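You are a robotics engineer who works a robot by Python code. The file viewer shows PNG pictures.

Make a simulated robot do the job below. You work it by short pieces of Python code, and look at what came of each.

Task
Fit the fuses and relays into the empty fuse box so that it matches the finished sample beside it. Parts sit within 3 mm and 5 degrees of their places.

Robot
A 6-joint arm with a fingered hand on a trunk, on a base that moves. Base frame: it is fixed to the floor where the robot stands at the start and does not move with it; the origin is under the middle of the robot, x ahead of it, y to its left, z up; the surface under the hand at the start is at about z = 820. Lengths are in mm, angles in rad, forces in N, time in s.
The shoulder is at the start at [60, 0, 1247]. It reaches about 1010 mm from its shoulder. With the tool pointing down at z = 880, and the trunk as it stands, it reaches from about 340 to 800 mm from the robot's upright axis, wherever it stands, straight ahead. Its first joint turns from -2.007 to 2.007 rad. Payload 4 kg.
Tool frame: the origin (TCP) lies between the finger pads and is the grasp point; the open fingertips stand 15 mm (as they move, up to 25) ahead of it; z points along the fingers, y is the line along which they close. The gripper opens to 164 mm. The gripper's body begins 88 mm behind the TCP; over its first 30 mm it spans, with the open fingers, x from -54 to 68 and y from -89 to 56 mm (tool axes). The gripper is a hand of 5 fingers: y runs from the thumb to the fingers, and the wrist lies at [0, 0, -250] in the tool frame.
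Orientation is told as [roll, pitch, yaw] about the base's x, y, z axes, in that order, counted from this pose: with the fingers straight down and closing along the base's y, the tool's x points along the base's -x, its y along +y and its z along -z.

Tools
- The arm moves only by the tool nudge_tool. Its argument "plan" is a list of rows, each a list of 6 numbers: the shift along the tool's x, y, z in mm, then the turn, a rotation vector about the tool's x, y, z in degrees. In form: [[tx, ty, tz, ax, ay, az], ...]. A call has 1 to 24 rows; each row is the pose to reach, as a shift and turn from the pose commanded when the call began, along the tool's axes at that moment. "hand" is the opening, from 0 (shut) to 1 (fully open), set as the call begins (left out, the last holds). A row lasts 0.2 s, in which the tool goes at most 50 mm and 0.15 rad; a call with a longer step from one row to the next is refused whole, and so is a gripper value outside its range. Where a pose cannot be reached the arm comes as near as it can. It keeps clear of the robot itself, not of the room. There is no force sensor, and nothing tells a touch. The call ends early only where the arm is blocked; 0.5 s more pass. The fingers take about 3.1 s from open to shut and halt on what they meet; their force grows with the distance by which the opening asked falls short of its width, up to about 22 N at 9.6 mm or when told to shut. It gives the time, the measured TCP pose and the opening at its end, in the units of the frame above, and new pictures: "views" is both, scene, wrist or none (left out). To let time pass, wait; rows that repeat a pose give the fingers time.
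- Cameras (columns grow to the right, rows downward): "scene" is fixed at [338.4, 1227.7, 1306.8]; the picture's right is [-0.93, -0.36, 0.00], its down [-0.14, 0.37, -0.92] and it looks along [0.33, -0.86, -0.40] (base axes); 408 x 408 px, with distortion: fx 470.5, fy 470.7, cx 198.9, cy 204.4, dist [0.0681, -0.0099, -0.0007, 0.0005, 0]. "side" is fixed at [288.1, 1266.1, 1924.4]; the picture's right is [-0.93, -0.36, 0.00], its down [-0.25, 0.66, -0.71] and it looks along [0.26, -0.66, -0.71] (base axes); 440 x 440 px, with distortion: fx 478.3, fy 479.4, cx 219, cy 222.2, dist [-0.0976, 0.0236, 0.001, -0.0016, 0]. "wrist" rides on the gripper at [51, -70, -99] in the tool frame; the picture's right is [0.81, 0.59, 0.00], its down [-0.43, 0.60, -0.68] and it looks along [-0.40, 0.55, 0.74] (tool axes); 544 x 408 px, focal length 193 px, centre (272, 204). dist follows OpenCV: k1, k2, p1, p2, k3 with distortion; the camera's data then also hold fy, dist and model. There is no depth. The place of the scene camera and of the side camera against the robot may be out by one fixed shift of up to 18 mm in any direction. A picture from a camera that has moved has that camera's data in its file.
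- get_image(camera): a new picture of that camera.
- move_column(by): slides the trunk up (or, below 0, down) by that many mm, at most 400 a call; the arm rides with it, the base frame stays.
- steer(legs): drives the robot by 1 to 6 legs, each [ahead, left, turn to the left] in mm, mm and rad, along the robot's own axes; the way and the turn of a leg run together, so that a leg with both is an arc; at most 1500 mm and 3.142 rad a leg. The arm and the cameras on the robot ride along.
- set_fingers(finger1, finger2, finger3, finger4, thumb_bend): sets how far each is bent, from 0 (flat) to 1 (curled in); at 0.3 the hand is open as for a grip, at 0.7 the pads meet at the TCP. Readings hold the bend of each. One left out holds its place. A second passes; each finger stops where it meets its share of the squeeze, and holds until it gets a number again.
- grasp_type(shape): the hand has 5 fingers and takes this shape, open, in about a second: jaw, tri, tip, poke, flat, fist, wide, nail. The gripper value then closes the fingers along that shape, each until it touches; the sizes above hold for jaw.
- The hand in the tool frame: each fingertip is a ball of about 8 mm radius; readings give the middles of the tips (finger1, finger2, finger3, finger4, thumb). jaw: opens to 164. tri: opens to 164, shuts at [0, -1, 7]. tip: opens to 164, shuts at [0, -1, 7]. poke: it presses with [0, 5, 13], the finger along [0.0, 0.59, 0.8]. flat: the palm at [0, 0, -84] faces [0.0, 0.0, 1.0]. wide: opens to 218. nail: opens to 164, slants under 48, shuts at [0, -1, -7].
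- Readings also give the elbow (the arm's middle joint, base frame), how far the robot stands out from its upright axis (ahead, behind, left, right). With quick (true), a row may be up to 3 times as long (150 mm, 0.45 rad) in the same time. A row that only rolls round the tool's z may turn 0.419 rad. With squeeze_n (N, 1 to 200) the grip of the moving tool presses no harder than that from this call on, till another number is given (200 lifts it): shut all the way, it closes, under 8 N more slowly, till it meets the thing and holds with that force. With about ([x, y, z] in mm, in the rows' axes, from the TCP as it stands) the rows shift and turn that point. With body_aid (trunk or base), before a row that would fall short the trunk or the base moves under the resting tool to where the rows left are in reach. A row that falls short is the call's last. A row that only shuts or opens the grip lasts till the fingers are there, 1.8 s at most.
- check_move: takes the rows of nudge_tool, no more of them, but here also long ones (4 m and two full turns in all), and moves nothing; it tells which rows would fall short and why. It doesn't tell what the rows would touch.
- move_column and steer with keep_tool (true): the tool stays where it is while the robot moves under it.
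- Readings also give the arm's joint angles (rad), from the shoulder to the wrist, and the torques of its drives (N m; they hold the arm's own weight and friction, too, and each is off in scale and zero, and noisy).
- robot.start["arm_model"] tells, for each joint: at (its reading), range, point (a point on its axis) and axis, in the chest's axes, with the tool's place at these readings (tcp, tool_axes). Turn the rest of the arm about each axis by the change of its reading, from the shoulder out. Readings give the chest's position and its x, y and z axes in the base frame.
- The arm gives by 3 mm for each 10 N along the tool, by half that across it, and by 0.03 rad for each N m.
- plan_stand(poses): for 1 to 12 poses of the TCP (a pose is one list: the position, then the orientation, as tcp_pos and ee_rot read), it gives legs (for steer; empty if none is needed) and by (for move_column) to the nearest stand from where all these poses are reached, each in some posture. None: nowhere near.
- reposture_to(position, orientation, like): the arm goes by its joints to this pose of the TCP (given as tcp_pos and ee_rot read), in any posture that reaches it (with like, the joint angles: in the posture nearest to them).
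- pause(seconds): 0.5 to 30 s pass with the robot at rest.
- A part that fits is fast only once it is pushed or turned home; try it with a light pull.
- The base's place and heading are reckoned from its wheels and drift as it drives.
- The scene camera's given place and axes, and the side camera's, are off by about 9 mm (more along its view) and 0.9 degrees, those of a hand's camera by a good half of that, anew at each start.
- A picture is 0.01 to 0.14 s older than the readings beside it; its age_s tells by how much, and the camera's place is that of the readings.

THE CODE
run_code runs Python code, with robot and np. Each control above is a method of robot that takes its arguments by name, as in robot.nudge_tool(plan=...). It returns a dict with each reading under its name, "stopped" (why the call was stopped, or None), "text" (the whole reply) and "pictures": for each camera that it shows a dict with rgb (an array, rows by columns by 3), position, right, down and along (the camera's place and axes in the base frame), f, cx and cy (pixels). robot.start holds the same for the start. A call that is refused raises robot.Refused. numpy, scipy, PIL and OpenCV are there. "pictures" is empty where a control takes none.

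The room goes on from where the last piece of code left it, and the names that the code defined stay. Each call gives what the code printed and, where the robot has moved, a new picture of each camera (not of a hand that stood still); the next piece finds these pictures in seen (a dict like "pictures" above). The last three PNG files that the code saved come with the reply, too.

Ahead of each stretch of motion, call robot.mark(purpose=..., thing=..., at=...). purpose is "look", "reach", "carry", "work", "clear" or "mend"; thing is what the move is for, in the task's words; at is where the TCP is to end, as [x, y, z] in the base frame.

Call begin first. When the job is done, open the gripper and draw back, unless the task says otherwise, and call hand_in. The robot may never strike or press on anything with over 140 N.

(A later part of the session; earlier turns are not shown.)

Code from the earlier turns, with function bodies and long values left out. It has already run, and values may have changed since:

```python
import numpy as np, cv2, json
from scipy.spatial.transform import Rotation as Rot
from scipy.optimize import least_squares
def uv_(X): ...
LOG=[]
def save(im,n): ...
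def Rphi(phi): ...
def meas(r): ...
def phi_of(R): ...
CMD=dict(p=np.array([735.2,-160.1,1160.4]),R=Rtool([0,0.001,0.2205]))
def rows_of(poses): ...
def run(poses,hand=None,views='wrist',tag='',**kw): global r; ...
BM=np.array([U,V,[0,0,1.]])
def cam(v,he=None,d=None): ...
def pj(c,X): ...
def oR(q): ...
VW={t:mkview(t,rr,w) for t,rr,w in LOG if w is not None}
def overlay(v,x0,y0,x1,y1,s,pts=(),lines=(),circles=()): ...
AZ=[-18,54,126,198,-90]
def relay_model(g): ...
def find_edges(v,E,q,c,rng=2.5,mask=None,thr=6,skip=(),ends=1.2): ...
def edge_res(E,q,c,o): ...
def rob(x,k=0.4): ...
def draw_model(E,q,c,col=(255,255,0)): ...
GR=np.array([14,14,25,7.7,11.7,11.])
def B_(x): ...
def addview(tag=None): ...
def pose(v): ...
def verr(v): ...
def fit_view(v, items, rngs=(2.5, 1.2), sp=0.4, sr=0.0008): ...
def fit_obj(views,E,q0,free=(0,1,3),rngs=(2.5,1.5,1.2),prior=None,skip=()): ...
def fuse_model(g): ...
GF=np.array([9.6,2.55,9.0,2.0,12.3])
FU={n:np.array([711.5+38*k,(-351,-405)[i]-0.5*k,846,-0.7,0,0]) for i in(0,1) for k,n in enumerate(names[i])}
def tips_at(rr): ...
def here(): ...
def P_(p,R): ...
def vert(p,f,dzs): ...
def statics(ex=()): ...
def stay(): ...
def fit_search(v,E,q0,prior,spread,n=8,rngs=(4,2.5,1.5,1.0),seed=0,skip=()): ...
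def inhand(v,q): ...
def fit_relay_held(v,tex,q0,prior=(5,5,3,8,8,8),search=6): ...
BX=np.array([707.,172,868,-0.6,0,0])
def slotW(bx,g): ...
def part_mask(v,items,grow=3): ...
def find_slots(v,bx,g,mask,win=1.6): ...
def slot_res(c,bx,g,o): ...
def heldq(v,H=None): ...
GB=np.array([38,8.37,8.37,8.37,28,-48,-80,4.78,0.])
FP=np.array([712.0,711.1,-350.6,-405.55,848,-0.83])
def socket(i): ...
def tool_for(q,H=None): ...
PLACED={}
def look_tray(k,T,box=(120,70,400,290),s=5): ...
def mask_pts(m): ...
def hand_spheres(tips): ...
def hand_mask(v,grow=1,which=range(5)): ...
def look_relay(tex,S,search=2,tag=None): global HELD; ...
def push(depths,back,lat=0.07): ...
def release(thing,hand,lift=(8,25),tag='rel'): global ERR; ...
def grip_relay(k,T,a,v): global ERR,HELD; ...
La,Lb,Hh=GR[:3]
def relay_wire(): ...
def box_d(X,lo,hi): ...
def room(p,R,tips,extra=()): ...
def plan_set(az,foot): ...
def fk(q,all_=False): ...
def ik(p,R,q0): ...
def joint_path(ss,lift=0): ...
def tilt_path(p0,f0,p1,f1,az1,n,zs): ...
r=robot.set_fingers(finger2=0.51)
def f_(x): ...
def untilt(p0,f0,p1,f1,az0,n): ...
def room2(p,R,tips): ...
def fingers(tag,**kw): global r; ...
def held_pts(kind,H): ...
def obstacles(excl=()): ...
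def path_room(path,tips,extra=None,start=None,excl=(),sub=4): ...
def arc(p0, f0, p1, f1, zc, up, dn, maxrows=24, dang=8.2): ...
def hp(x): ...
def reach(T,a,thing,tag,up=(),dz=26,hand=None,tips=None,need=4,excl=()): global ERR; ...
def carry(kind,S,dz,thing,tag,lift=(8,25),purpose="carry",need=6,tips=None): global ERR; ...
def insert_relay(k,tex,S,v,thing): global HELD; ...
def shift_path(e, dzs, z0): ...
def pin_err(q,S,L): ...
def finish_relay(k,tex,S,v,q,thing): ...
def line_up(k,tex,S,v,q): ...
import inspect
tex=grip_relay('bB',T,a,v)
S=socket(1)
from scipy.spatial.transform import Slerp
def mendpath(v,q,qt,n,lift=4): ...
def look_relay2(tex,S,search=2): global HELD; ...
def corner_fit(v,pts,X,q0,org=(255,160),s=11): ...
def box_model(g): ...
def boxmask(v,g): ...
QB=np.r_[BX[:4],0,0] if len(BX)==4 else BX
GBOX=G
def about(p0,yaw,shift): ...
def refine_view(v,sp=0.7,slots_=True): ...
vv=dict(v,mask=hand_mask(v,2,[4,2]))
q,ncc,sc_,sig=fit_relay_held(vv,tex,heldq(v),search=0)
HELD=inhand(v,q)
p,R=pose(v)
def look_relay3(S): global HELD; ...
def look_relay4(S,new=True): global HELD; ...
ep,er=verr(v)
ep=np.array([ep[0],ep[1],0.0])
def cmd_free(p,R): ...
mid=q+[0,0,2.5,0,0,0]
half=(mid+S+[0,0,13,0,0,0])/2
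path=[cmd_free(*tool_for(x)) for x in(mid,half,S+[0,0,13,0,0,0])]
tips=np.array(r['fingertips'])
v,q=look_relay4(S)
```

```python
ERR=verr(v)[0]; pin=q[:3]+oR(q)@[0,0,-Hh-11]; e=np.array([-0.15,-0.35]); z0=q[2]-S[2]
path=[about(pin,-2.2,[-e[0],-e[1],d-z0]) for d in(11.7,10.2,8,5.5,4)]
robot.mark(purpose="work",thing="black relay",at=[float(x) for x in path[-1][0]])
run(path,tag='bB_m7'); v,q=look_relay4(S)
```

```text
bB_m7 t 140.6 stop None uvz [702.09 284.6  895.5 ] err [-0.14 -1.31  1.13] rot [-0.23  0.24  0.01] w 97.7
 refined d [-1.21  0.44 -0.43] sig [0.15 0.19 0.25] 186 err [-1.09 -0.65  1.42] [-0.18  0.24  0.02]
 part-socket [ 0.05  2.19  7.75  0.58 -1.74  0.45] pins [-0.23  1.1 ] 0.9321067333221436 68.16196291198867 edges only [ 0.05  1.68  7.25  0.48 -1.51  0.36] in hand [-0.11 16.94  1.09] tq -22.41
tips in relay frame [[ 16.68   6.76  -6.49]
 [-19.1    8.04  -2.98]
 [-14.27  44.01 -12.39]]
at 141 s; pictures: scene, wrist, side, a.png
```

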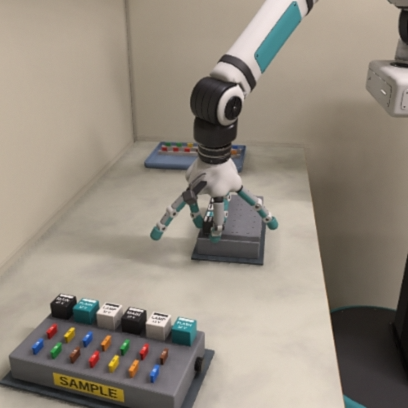

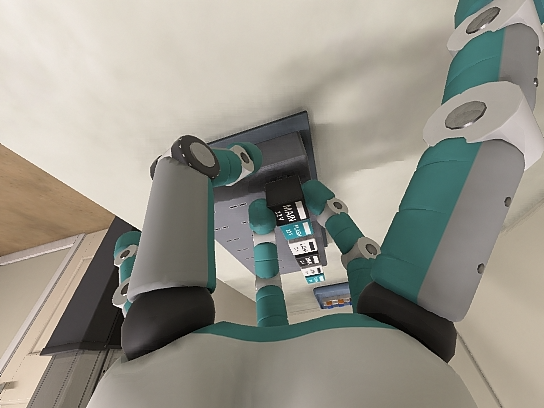

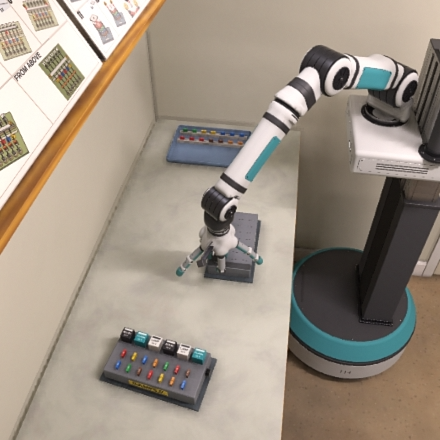

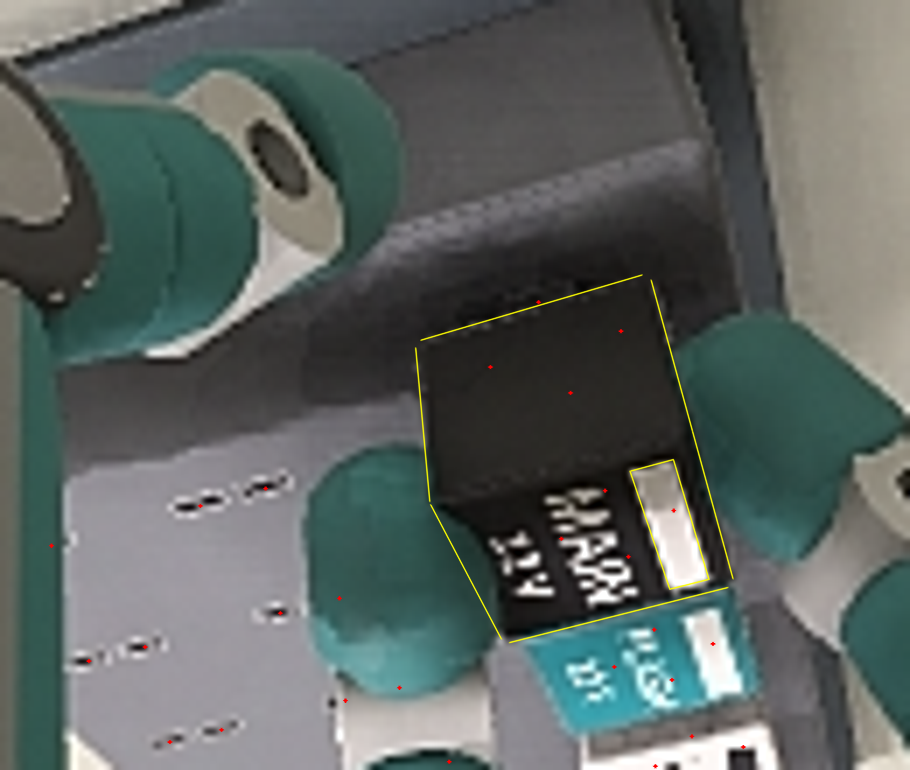

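```python
p0=CMD['p'].copy()
path=[(p0+B_([-0.03*d,-0.8*min(1,d/5)-0.05*d,-d]),CMD['R']) for d in(3,6,9,11,6,3)]
print(path_room(path[:4],np.array(r['fingertips'])))
run(path,tag='bB_m8'); v,q=look_relay4(S)
```

```text
{'box': (3.9, 'row', 4.0, 'finger', 2)}
bB_m8 t 142.0 stop None uvz [701.78 284.57 890.4 ] err [-0.37 -0.71 -0.97] rot [-0.23  0.24  0.01] w 97.7
 refined d [-0.49  0.13 -0.34] sig [0.14 0.2  0.25] 182 err [-0.66 -1.02 -0.89] [-0.18  0.28  0.04]
 part-socket [ 0.95  2.62  5.59  0.4  -2.58  0.55] pins [0.61 1.  ] 0.9469103217124939 65.17575973723488 edges only [0.92 0.51 3.74 0.09 0.12 2.91] in hand [ 0.85 16.32 -2.22] tq -24.74
tips in relay frame [[ 17.1    7.16 -10.2 ]
 [-19.66   6.74  -6.09]
 [-14.94  42.87 -14.96]]
at 142 s; pictures: scene, wrist, side, a.png
```

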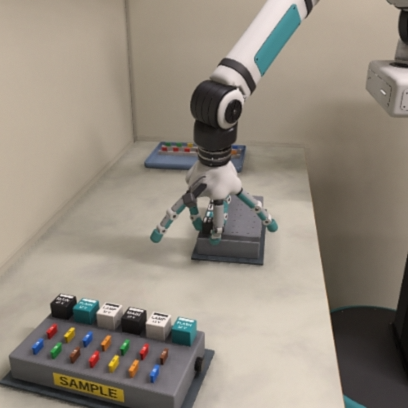

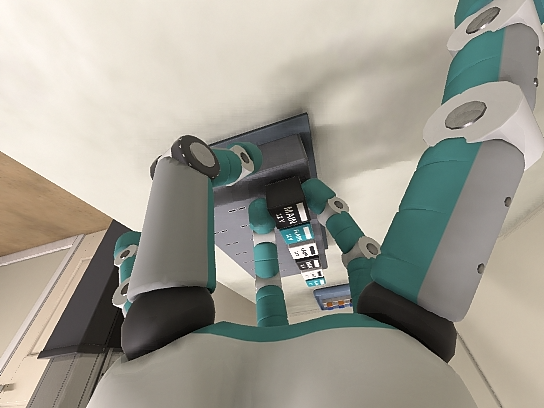

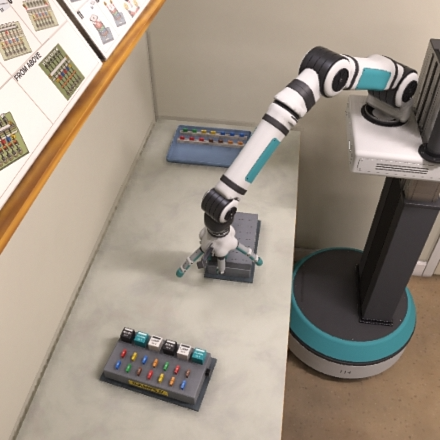

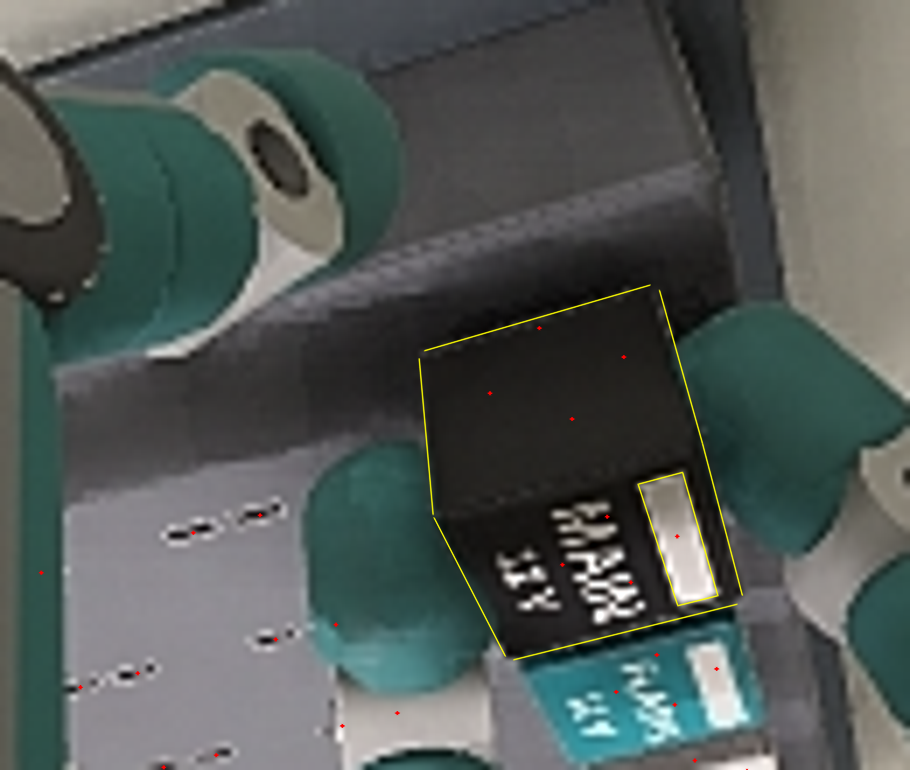

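```python
for t,rr,_ in LOG:
    if t in('tA_o','tA_pr','tA_up'): print(t,BM@rr['cmd'][0],phi_of(rr['cmd'][1]),uv_(meas(rr)[0]))
robot.mark(purpose="clear",thing="black relay",at=[float(x) for x in CMD['p']+B_([-10,0,26])])
fingers('bB_m9',finger2=0.50); v,q=look_relay4(S)
```

```text
tA_o [708.57 230.64 915.27] -0.26958156426028185 [[707.08 230.81 915.9 ]]
tA_pr [706.34 230.43 893.64] -0.26958156426028185 [[708.9  229.79 908.5 ]]
tA_up [706.34 230.43 923.64] -0.26958156426028185 [[705.56 229.51 923.1 ]]
bB_m9 t 143.3 None bend [0.02, 0.51, 0.7, 0.06, 0.59] [[110.9, -36.7, -10.8], [33.1, 33.5, 8.8], [-13.5, 5.1, 1.2], [-111.0, -36.4, -10.9], [0.2, -30.6, 6.9]] w 97.7
 refined d [-0.43 -0.24 -0.52] sig [0.14 0.19 0.24] 245 err [-2.93 -0.82  0.15] [-0.22  0.13 -0.1 ]
 part-socket [ 3.58  1.48  5.7  -0.02 -1.01  6.27] pins [-0.33  0.87] 0.9495649933815002 59.2386791010364 edges only [ 0.27  4.2   7.75  2.36 -5.6  -2.39] in hand [ 5.12 18.96 -0.83] tq -25.34
tips in relay frame [[ 32.2   -5.91  -3.89]
 [-21.39   6.63  -6.44]
 [-18.41  43.65 -17.2 ]]
at 143 s; pictures: scene, wrist, side, a.png
```

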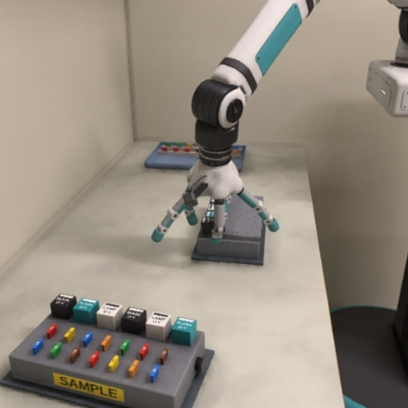

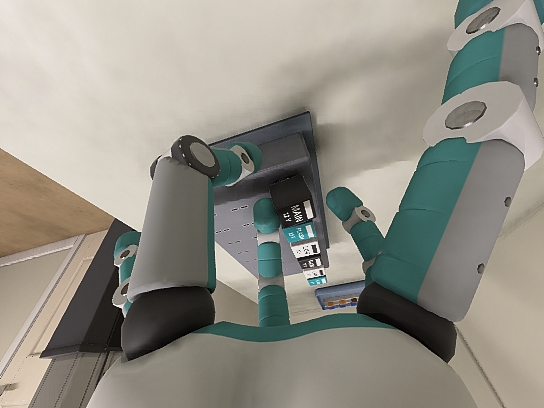

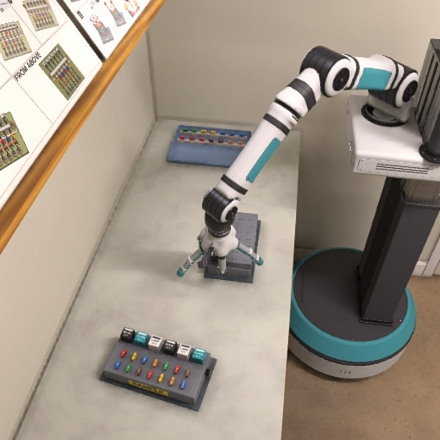

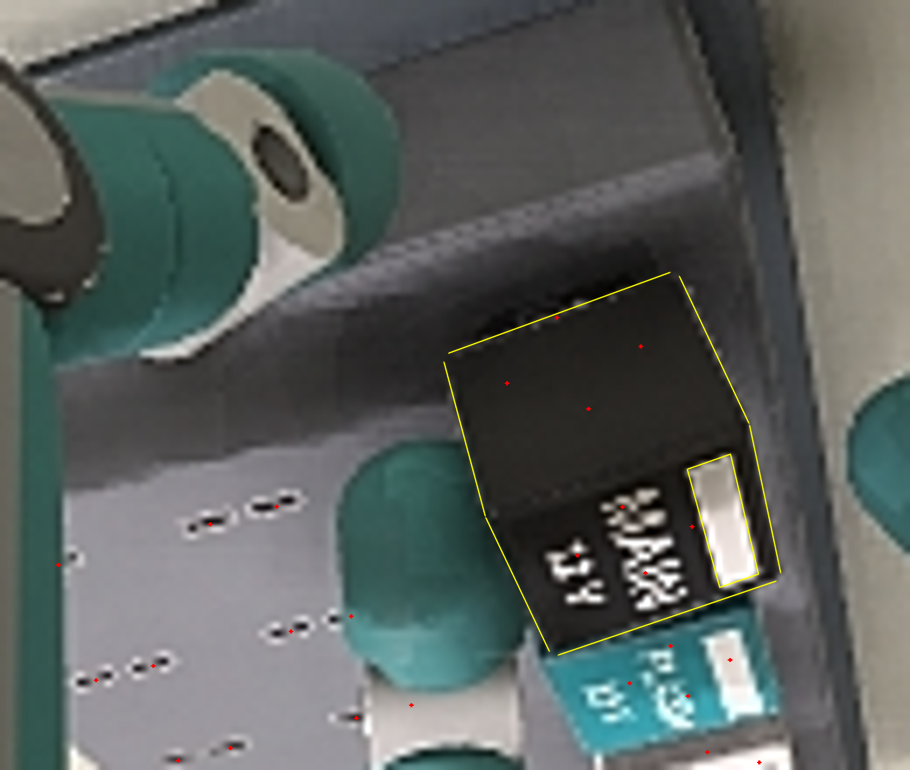

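```python
ERR=np.array([-0.7,-1.1,0.0]); p,f=here(); R0=CMD['R'].copy(); p0=CMD['p'].copy()
tgt=P_(S[:3]+[1.5,0.8,27],-90)
sl=Slerp([0,1],Rot.from_matrix([R0,tgt[1]]))
path=[(p0+B_([-5,0,0]),R0),(p0+B_([-10,0,2]),R0),(p0+B_([-10.5,0,12]),R0),(p0+B_([-10,-1,25]),sl(0.2).as_matrix()),
      ((p0+B_([-10,-1,30])+tgt[0])/2+[0,0,1],sl(0.6).as_matrix()),tgt]
print(np.round(rows_of(path),1))
run(path,tag='bB_m10')
v=addview(); v['bmask']=v['mask']|part_mask(v,list(PLACED.values())+[('R+',q)],3); refine_view(v)
vv=dict(v,mask=hand_mask(v,2,[4,2]))
q,ncc,sc_,sig=fit_relay_held(vv,tex,q,search=2); print(q-S,ncc,sc_,pose(v)[0]-S[:3],r['fingertips'])
save(overlay(v,185,95,365,245,5,[(x,(255,0,0)) for x in pj(cam(v),slotW(BX,GB))],draw_model(relay_model(GR),q,cam(v))),'a.png')
```

```text
[[ -4.7  -1.6  -0.2   0.    0.    0. ]
 [ -9.5  -2.9  -2.5   0.    0.    0. ]
 [-10.   -1.4 -12.4   0.    0.    0. ]
 [ -9.9   1.8 -25.    0.1  -5.5  33. ]
 [ -4.6  12.2 -27.    0.4 -16.5  99.1]
 [  0.8  21.5 -22.2   0.6 -27.4 165.1]]
Traceback (most recent call last):
  File "code109", line 7, in <module>
    run(path,tag='bB_m10')
    ~~~^^^^^^^^^^^^^^^^^^^
  File "code11", line 22, in run
    r=robot.nudge_tool(**a)
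Refused: row 4 steps farther than a row can; nothing moved
at 143 s; pictures: scene, wrist, side
```

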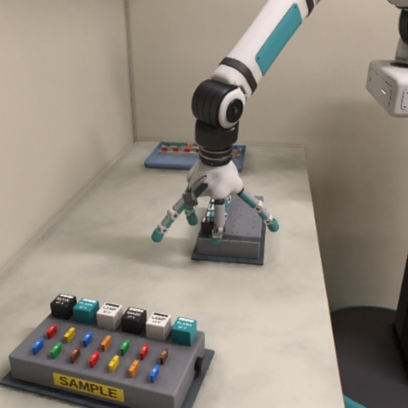

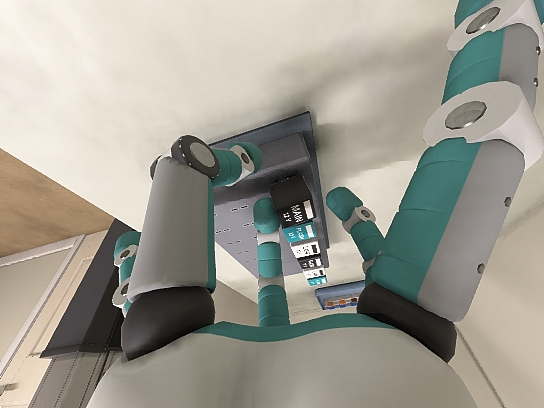

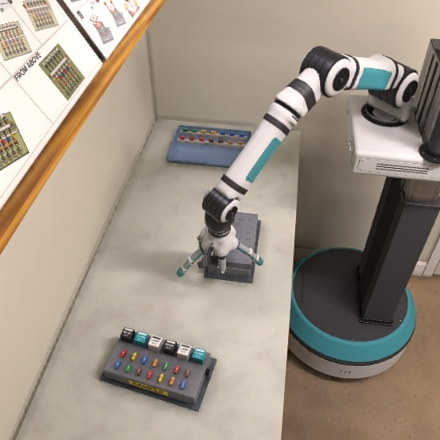

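```python
import types,dis
used={}
def names(co):
    out=set(i.argval for i in dis.get_instructions(co) if i.opname=='LOAD_GLOBAL')
    for c_ in co.co_consts:
        if isinstance(c_,types.CodeType): out|=names(c_)
    return out
for k_,o_ in list(globals().items()):
    if isinstance(o_,types.FunctionType) and o_.__code__.co_filename.startswith('code'):
        for n_ in names(o_.__code__):
            if n_ in globals() and not isinstance(globals()[n_],(types.FunctionType,types.ModuleType,type)): used.setdefault(n_,[]).append(k_)
print(used)
```

```text
{'U': ['uv_', 'W_', 'rect', 'phi_of'], 'V': ['uv_', 'W_', 'rect', 'phi_of'], 'R0': ['Rtool', 'Rphi'], 'QB': ['res', 'boxmask', 'refine_view'], 'O': ['res'], 'G0': ['res'], 'th': ['Rphi'], 'CMD': ['rows_of', 'run', 'line', 'here', 'stay', 'down', 'push', 'fingers', 'path_room', 'shift_path', 'about'], 'robot': ['run', 'carry', 'release', 'reach', 'fingers', 'insert_relay', 'finish_relay'], 'r': ['run', 'look_relay', 'grip_relay', 'fingers', 'insert_relay', 'look_relay2', 'look_relay3', 'look_relay4'], 'LOG': ['run', 'nomHE', 'addview', 'fingers', 'look_relay4'], 'MN': ['mkview', 'cam', 'tcam'], 'BM': ['mkview', 'B_', 'verr', 'Rb', 'here', 'cmd_for', 'carry', 'plan_set', 'fk', 'joint_path', 'tilt_path', 'untilt', 'path_room', 'cmd_free'], 'tN': ['mkview', 'cam', 'tcam', 'room'], 'HE': ['cam', 'tcam', 'fit_all', 'global_ba', 'room'], 'AZ': ['hand_spheres'], 'z0': ['stripe2q'], 'REL': ['fit_all', 'clearance', 'statics', 'relay_target', 'global_ba', 'look_tray', 'spare_clear', 'grip_relay', 'obstacles'], 'GR': ['fit_all', 'clearance', 'statics', 'fit_relay_held', 'part_mask', 'global_ba', 'socket', 'placed_items', 'look_relay', 'look_tray', 'spare_clear', 'grip_relay', 'room', 'look_relay2', 'look_relay3', 'look_relay4'],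 'VW': ['fit_all', 'addview', 'fit_fuses', 'global_ba', 'look_relay4'], 'FU': ['fit_fuses', 'clearance', 'statics', 'global_ba', 'look_tray', 'spare_clear', 'obstacles'], 'GF': ['fit_fuses', 'clearance', 'statics', 'part_mask', 'global_ba', 'fslot', 'placed_items', 'look_tray', 'spare_clear', 'room', 'held_pts', 'obstacles'], 'c54': ['tips_at'], 's54': ['tips_at'], 'ERR': ['here', 'P_', 'plan_set', 'joint_path', 'tilt_path', 'untilt', 'path_room', 'about'], 'ga': ['hp'], 'TOP': ['top_tex'], 'HELD': ['heldq', 'tool_for', 'look_relay', 'carry', 'insert_relay', 'look_relay2', 'look_relay3', 'look_relay4'], 'GB': ['coarse_box', 'global_ba', 'fslot', 'fit_boxview', 'look_relay', 'look_relay2', 'look_relay3', 'refine_view', 'look_relay4'], 'BX': ['coarse_box', 'global_ba', 'socket', 'fslot', 'fit_boxview', 'look_relay', 'look_relay2', 'look_relay3', 'refine_view', 'look_relay4'], 'TRAYV': ['global_ba', 'grip_relay'], 'SO': ['global_ba', 'fit_boxview'], 'FP': ['global_ba', 'obstacles'], 'PLACED': ['placed_items', 'fit_boxview', 'spare_clear', 'room', 'obstacles', 'look_relay3', 'look_relay4'], 'TIPS_R': ['carry'], 'Lb': ['relay_wire', 'room2', 'held_pts', 'obstacles'], 'La': ['relay_wire', 'room2', 'held_pts', 'obstacles'], 'Hh': ['relay_wire', 'plan_set', 'held_pts', 'obstacles', 'insert_relay', 'finish_relay', 'line_up', 'look_relay3', 'look_relay4'], 'Rh': ['plan_set'], 'th_': ['plan_set'], 'pins': ['plan_set'], 'alpha': ['plan_set', 'tilt_path', 'untilt'], 'w': ['plan_set'], 'JI': ['fk'], 'AM': ['fk'], 'JP': ['fk'], 'chp': ['fk'], 'chR': ['fk'], 'JA': ['fk'], 'at': ['fk'], 'sp': ['joint_path'], 'SHb': ['tilt_path', 'untilt'], 'qA': ['room2'], 'tex': ['look_relay3', 'look_relay4'], 'GBOX': ['refine_view'], 'ep': ['cmd_free'], 'er': ['cmd_free']}
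at 143 s; pictures: none, as the robot has not moved
```

```python
R0=np.diag([-1.,1,-1])
print(np.degrees(Rot.from_matrix(meas(r)[1]@CMD['R'].T).magnitude()),phi_of(Rphi(-90)),here())
assert np.degrees(Rot.from_matrix(meas(r)[1]@CMD['R'].T).magnitude())<1
ERR=np.array([-0.7,-1.1,0.0]); Rs=CMD['R'].copy(); p0=CMD['p'].copy()
tgt=P_(S[:3]+[1.5,0.8,27],-90)
sl=Slerp([0,1],Rot.from_matrix([Rs,tgt[1]]))
path=[(p0+B_([-5,0,0]),Rs),(p0+B_([-10,0,2]),Rs),(p0+B_([-10.5,0,12]),Rs),(p0+B_([-10,-1,25]),sl(0.25).as_matrix()),
      ((p0+B_([-10,-1,30])+tgt[0])/2+[0,0,1],sl(0.63).as_matrix()),tgt]
print(np.round(rows_of(path),1))
run(path,tag='bB_m10')
v=addview(); v['bmask']=v['mask']|part_mask(v,list(PLACED.values())+[('R+',q)],3); refine_view(v)
vv=dict(v,mask=hand_mask(v,2,[4,2]))
q,ncc,sc_,sig=fit_relay_held(vv,tex,q,search=2); print(q-S,ncc,sc_,pose(v)[0]-S[:3],r['fingertips'])
save(overlay(v,185,95,365,245,5,[(x,(255,0,0)) for x in pj(cam(v),slotW(BX,GB))],draw_model(relay_model(GR),q,cam(v))),'a.png')
```

```text
0.25606111960355876 -89.99999999999999 (array([701.44, 284.17, 891.37]), np.float64(-71.19925667282772))
[[ -4.7  -1.6  -0.2   0.    0.    0. ]
 [ -9.5  -2.9  -2.5   0.    0.    0. ]
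 [-10.   -1.4 -12.4   0.    0.    0. ]
 [ -9.9   1.8 -25.    2.3  -0.3   4.7]
 [ -4.6  12.2 -27.    5.9  -0.8  11.8]
 [  0.8  21.5 -22.2   9.4  -1.3  18.7]]
bB_m10 t 144.9 stop None uvz [707.88 267.42 915.8 ] err [-0.77 -1.52 -0.97] rot [-0.11  0.17 -0.3 ] w 97.7
 refined d [ 0.01 -0.54 -0.31] sig [0.15 0.14 0.22] 188 err [-0.83 -2.25 -0.55] [-0.16  0.17 -0.33]
[ 2.52  0.54  4.7   0.24 -1.06  4.04] 0.9591695666313171 70.21938257360208 [ 1.37 -0.35 26.45] [[110.9, -36.7, -10.8], [29.0, 40.1, 6.9], [-5.6, 8.9, 2.3], [-111.0, -36.4, -10.9], [0.2, -30.6, 6.9]]
at 145 s; pictures: scene, wrist, side, a.png
```

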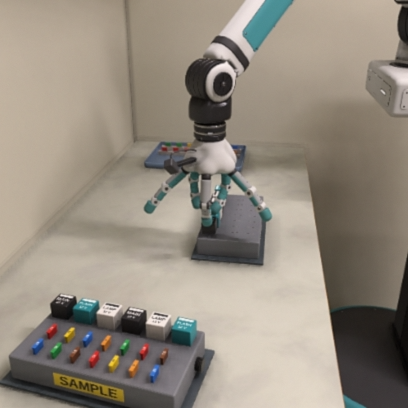

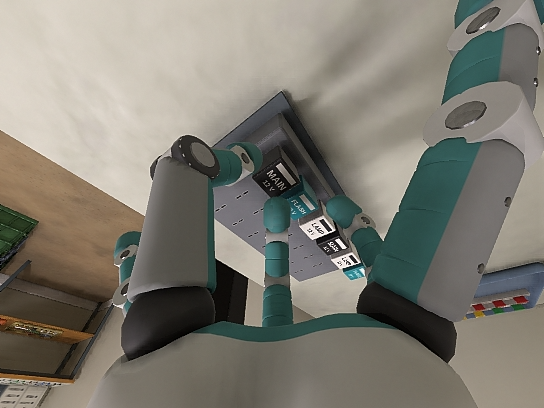

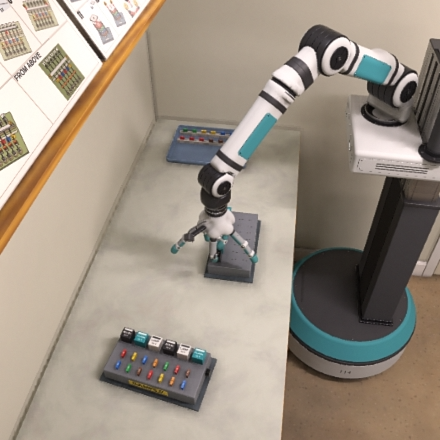

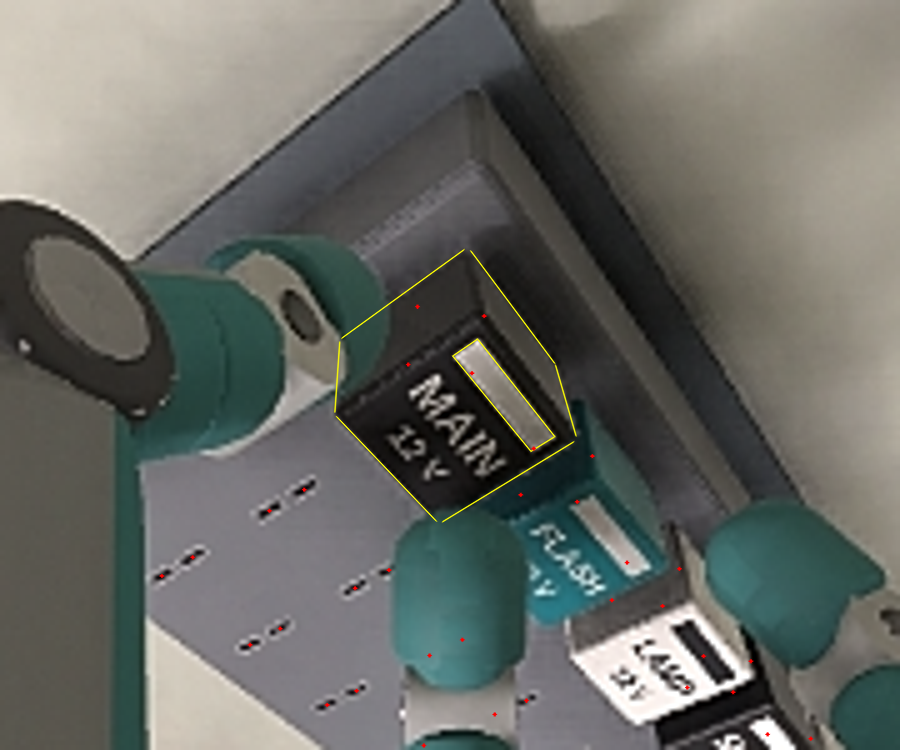

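```python
robot.mark(purpose="work",thing="black relay",at=[float(x) for x in B_(S[:3]+[0,0,18])])
p0=CMD['p'].copy()
path=stay()+[(p0+B_([-0.16*d,0.04*d,-d]),CMD['R']) for d in(5,10,15,20,22.5,23,14,4,-8)]
run(path,hand=0,tag='bB_m11')
v=addview(); v['bmask']=v['mask']|part_mask(v,list(PLACED.values())+[('R',S)],3); refine_view(v)
for k_,(kind,qq) in list(PLACED.items())+[('R1',('R',S))]:
    vv=dict(v,mask=v['mask']|part_mask(v,[x for x in list(PLACED.values())+[('R',S)] if x[1][1]>qq[1]+1],1))
    try:
        o=fit_obj([vv],relay_model(GR),qq,free=(2,),rngs=(2.5,1.5,1.2)); print(k_,(o[0]-qq)[2],o[1:])
    except Exception as ex: print(k_,ex)
L=[]
for kind,qq in list(PLACED.values())+[('R',S)]: L+=draw_model(relay_model(GR),qq,cam(v))
save(overlay(v,205,105,385,285,5,[],L),'a.png'); print(r['fingertips'])
```

```text
bB_m11 t 149.2 stop None uvz [709.76 267.1  925.3 ] err [-0.17 -1.52  0.53] rot [-0.11  0.06 -0.19] w 0.0
 refined d [-0.11 -0.11 -0.33] sig [0.17 0.15 0.26] 250 err [-0.32 -1.37  0.02] [-0.13  0.07 -0.19]
R3 0.08325282814723778 (13, 0.16, array([0.32]))
R6 0.0 (1, 0.0, array([20.]))
R2 -0.15563008699427883 (14, 0.15, array([0.56]))
R5 0.0 (1, 0.0, array([20.]))
R4 2.8975040698099974 (14, 0.35, array([0.46]))
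R1 -0.5143936121933166 (72, 0.14, array([0.16]))
[[97.1, -31.3, 2.1], [8.1, 3.2, 6.1], [-2.6, 4.6, 9.1], [-93.6, -30.1, 3.4], [-0.1, -4.8, 7.2]]
at 149 s; pictures: scene, wrist, side, a.png
```

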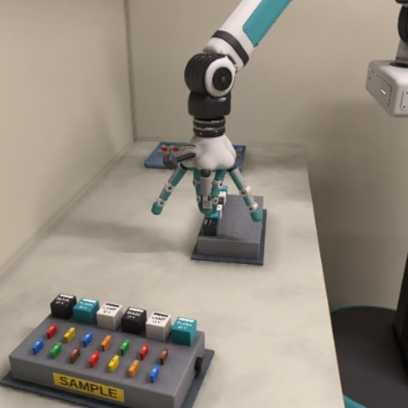

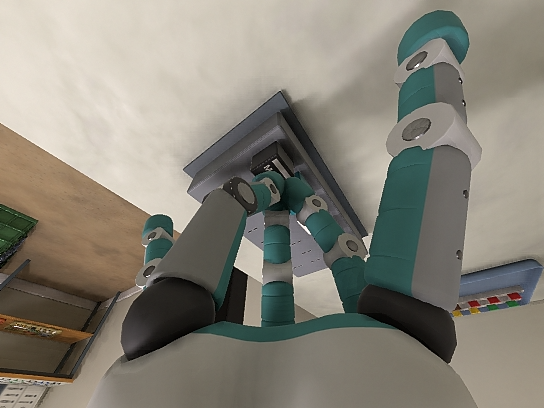

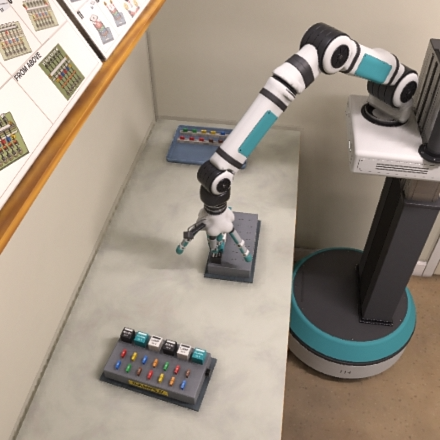

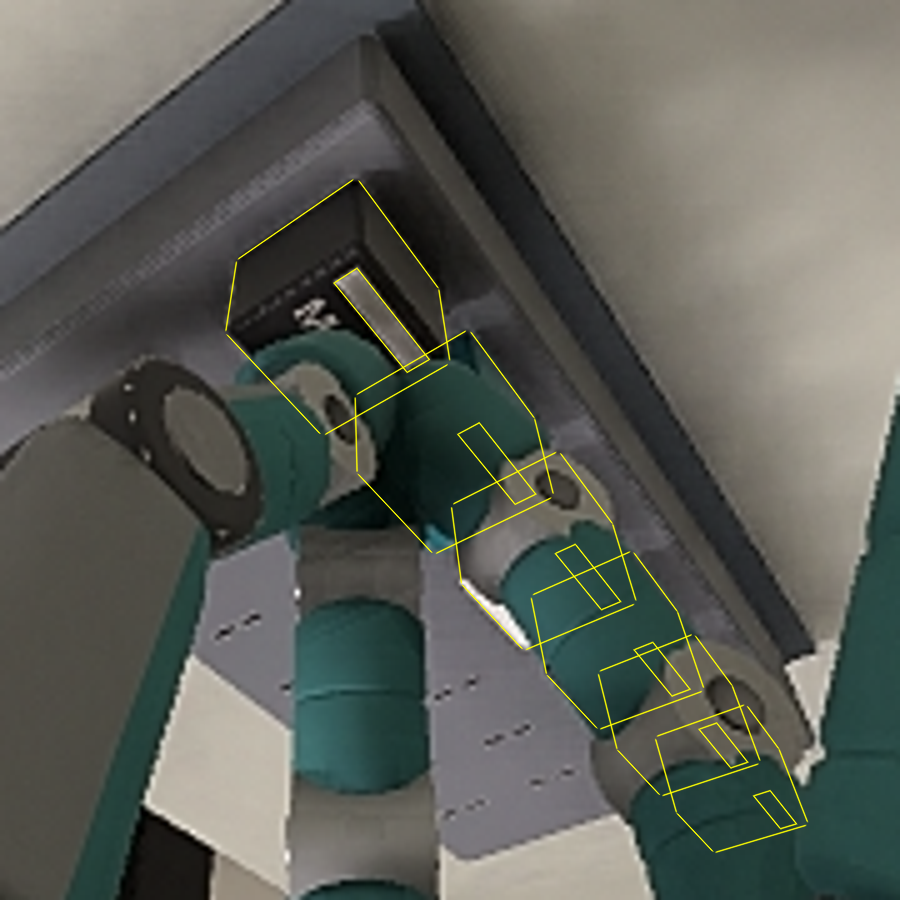

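```python
PLACED['R1']=('R',socket(1))
for k,q_ in FU.items(): print(k,q_)
print(FP,GF)
save(overlay(VW['bB_h'],150,100,544,330,2),'a.png'); save(overlay(VW['in2'],0,0,544,408,2),'b.png')
ERR=np.array([-0.7,-1.3,0.6])
for k in('r3','g2','g1'):
    print(k,robot.check_move(plan=rows_of([P_(FU[k][:3]+[0,0,45],-90),P_(FU[k][:3]+[0,0,3],-90)]))['text'][:300])
```

```text
o1 [ 712.04 -351.95  847.43   -0.32    0.      0.  ]
o2 [ 750.04 -352.16  847.43   -0.32    0.      0.  ]
n1 [ 788.04 -352.37  847.43   -0.32    0.      0.  ]
n2 [ 826.04 -352.59  847.43   -0.32    0.      0.  ]
r1 [ 864.04 -352.8   847.43   -0.32    0.      0.  ]
r2 [ 902.04 -353.02  847.43   -0.32    0.      0.  ]
r3 [ 940.04 -353.23  847.43   -0.32    0.      0.  ]
b1 [ 711.64 -406.92  847.43   -0.32    0.      0.  ]
b2 [ 749.64 -407.13  847.43   -0.32    0.      0.  ]
b3 [ 787.64 -407.35  847.43   -0.32    0.      0.  ]
y1 [ 825.64 -407.56  847.43   -0.32    0.      0.  ]
y2 [ 863.64 -407.78  847.43   -0.32    0.      0.  ]
g1 [ 901.64 -407.99  847.43   -0.32    0.      0.  ]
g2 [ 939.64 -408.21  847.43   -0.32    0.      0.  ]
[ 712.04  711.64 -351.95 -406.92  847.43   -0.32] [ 9.26  2.49  8.89  1.89 12.44]
r3 every row is in reach
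fingertips at the last pose, as now bent (base frame): [[1082.0, -88.0, 848.0], [1003.0, -141.0, 844.0], [992.0, -145.0, 841.0], [896.0, -131.0, 846.0], [993.0, -135.0, 843.0]]
g2 every row is in reach
fingertips at the last pose, as now bent (base frame): [[1093.0, -142.0, 848.0], [1014.0, -195.0, 844.0], [1004.0, -198.0, 841.0], [907.0, -185.0, 846.0], [1005.0, -189.0, 843.0]]
g1 every row is in reach
fingertips at the last pose, as now bent (base frame): [[1056.0, -150.0, 848.0], [977.0, -203.0, 844.0], [966.0, -206.0, 841.0], [870.0, -193.0, 846.0], [967.0, -197.0, 843.0]]
at 149 s; pictures: scene, wrist, side, a.png, b.png
```

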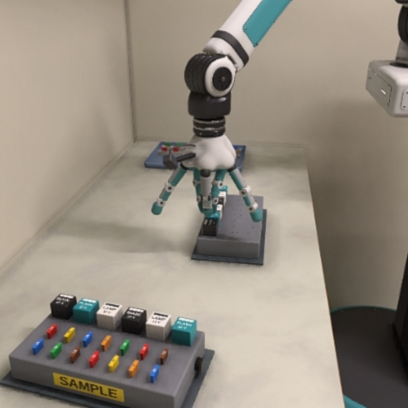

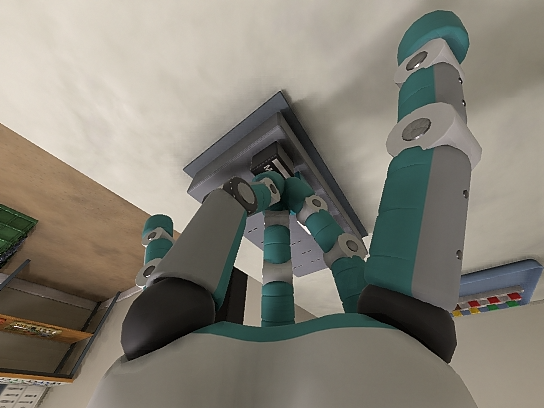

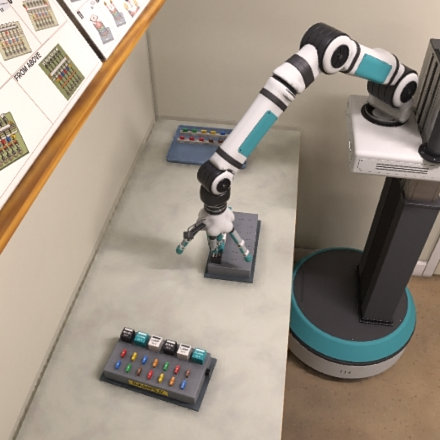

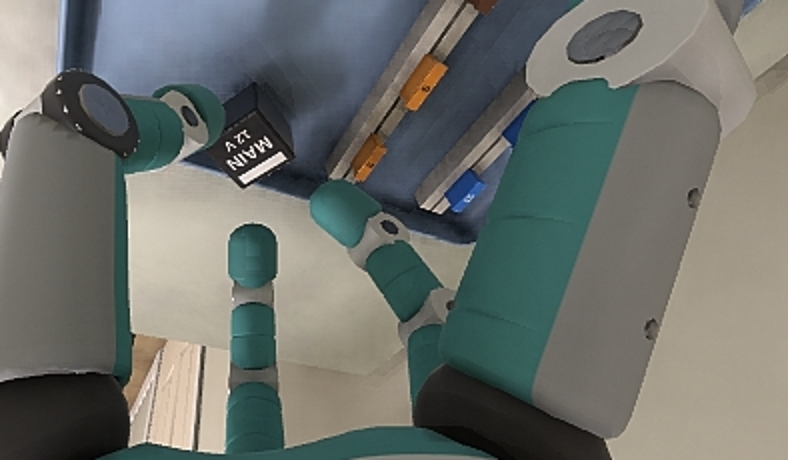

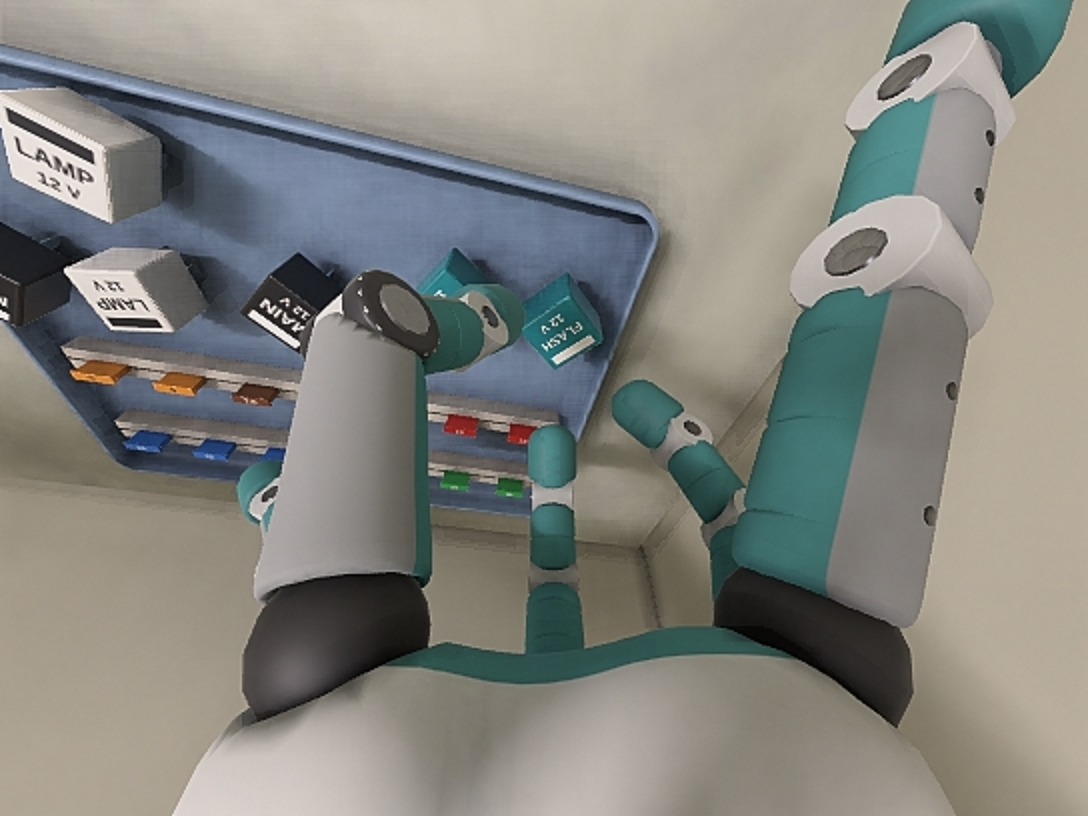

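```python
def fuse_T(k): return FU[k][:3]+[0,-1.5,3.9]
k='n1'; T=fuse_T(k)
reach(T,-90.3,"brown fuse",k+'_h',dz=19,hand=0.13,tips=tips_at(19))
v,q=look_tray(k,T,box=(190,110,370,260)); print(r['fingertips'],r['bend'])
```

```text
path 17 915 {}
n1_h t 153.7 stop None uvz [ 787.43 -353.59  869.7 ] err [-1.31 -1.01 -0.03] rot [-0.11  0.17  0.11] w 20.1
 tray (211, np.float64(0.2026759317463266)) d [0.04 0.35 0.31] err [-1.06 -1.25  0.59] [-0.13  0.11  0.04] tool-T [-0.36  0.05 18.99] | part moved [ 0.32  0.12 -0.91] (21, 0.21) score 13
[[112.4, -35.9, -12.3], [10.6, 14.9, 7.0], [-11.4, 14.5, 6.4], [-111.4, -36.5, -11.1], [-0.1, -18.8, 7.2]] [0.0, 0.65, 0.65, 0.0, 0.65]
at 154 s; pictures: scene, wrist, side, a.png
```

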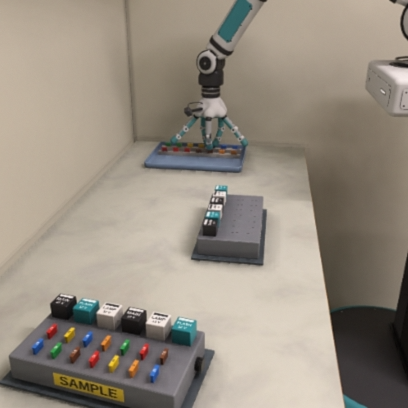

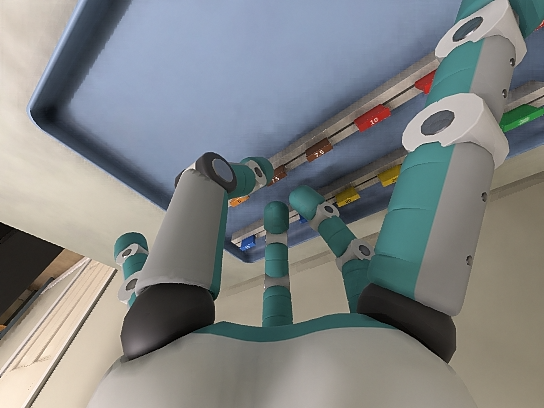

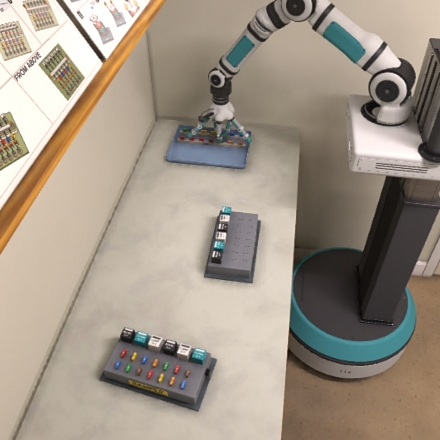

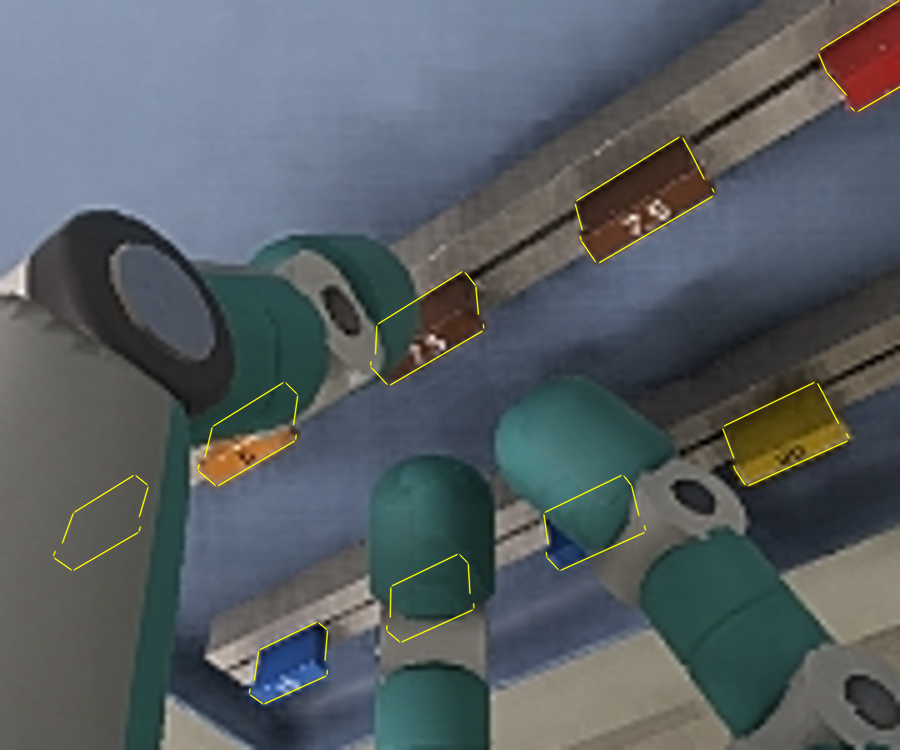

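```python
ERR=verr(v)[0]+[0,0,0.3]
run(vert(T,-90.3,[12,5,0]),tag=k+'_g'); v,q=look_tray(k,T,box=(230,150,330,230),s=8); vg=v
off=(pose(v)[0]-T); assert np.abs(off).max()<1.8
run(stay(),hand=0.0,tag=k+'_c'); print(r['fingertips'],r['bend'])
v=addview(); print(fit_view(v,statics((k,)),sp=0.7),verr(v),pose(v)[0]-T)
save(np.hstack([overlay(x,245,160,315,230,9,[],draw_model(fuse_model(GF),FU[k],cam(x))) for x in(vg,v)]),'a.png')
save(np.hstack([overlay(x,245,160,315,230,9) for x in(vg,v)]),'b.png')
```

```text
n1_g t 154.6 stop None uvz [ 786.14 -354.32  850.3 ] err [-2.96 -1.7  -0.15] rot [-0.11  0.17  0.11] w 20.1
 tray (224, np.float64(0.21932766525323802)) d [0.77 0.8  0.67] err [-1.   -1.41  0.58] [-0.15  0.08  0.07] tool-T [ 0.06 -0.16 -0.3 ] | part moved [-0.11 -0.01 -0.43] (26, 0.21) score 16
n1_c t 156.1 stop None uvz [ 786.18 -354.13  850.5 ] err [-2.92 -1.5   0.05] rot [-0.17  0.06  0.11] w 2.5
[[102.5, -33.1, -2.0], [6.0, 8.1, 7.0], [-5.0, 7.8, 7.2], [-103.9, -33.7, -3.6], [0.2, -6.0, 5.3]] [0.16, 0.69, 0.69, 0.13, 0.69]
(198, np.float64(0.21383740602089585)) (array([-0.89, -1.91,  1.04]), array([-0.18,  0.01,  0.12])) [ 0.17 -0.67  0.15]
at 156 s; pictures: scene, wrist, side, a.png, b.png
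```

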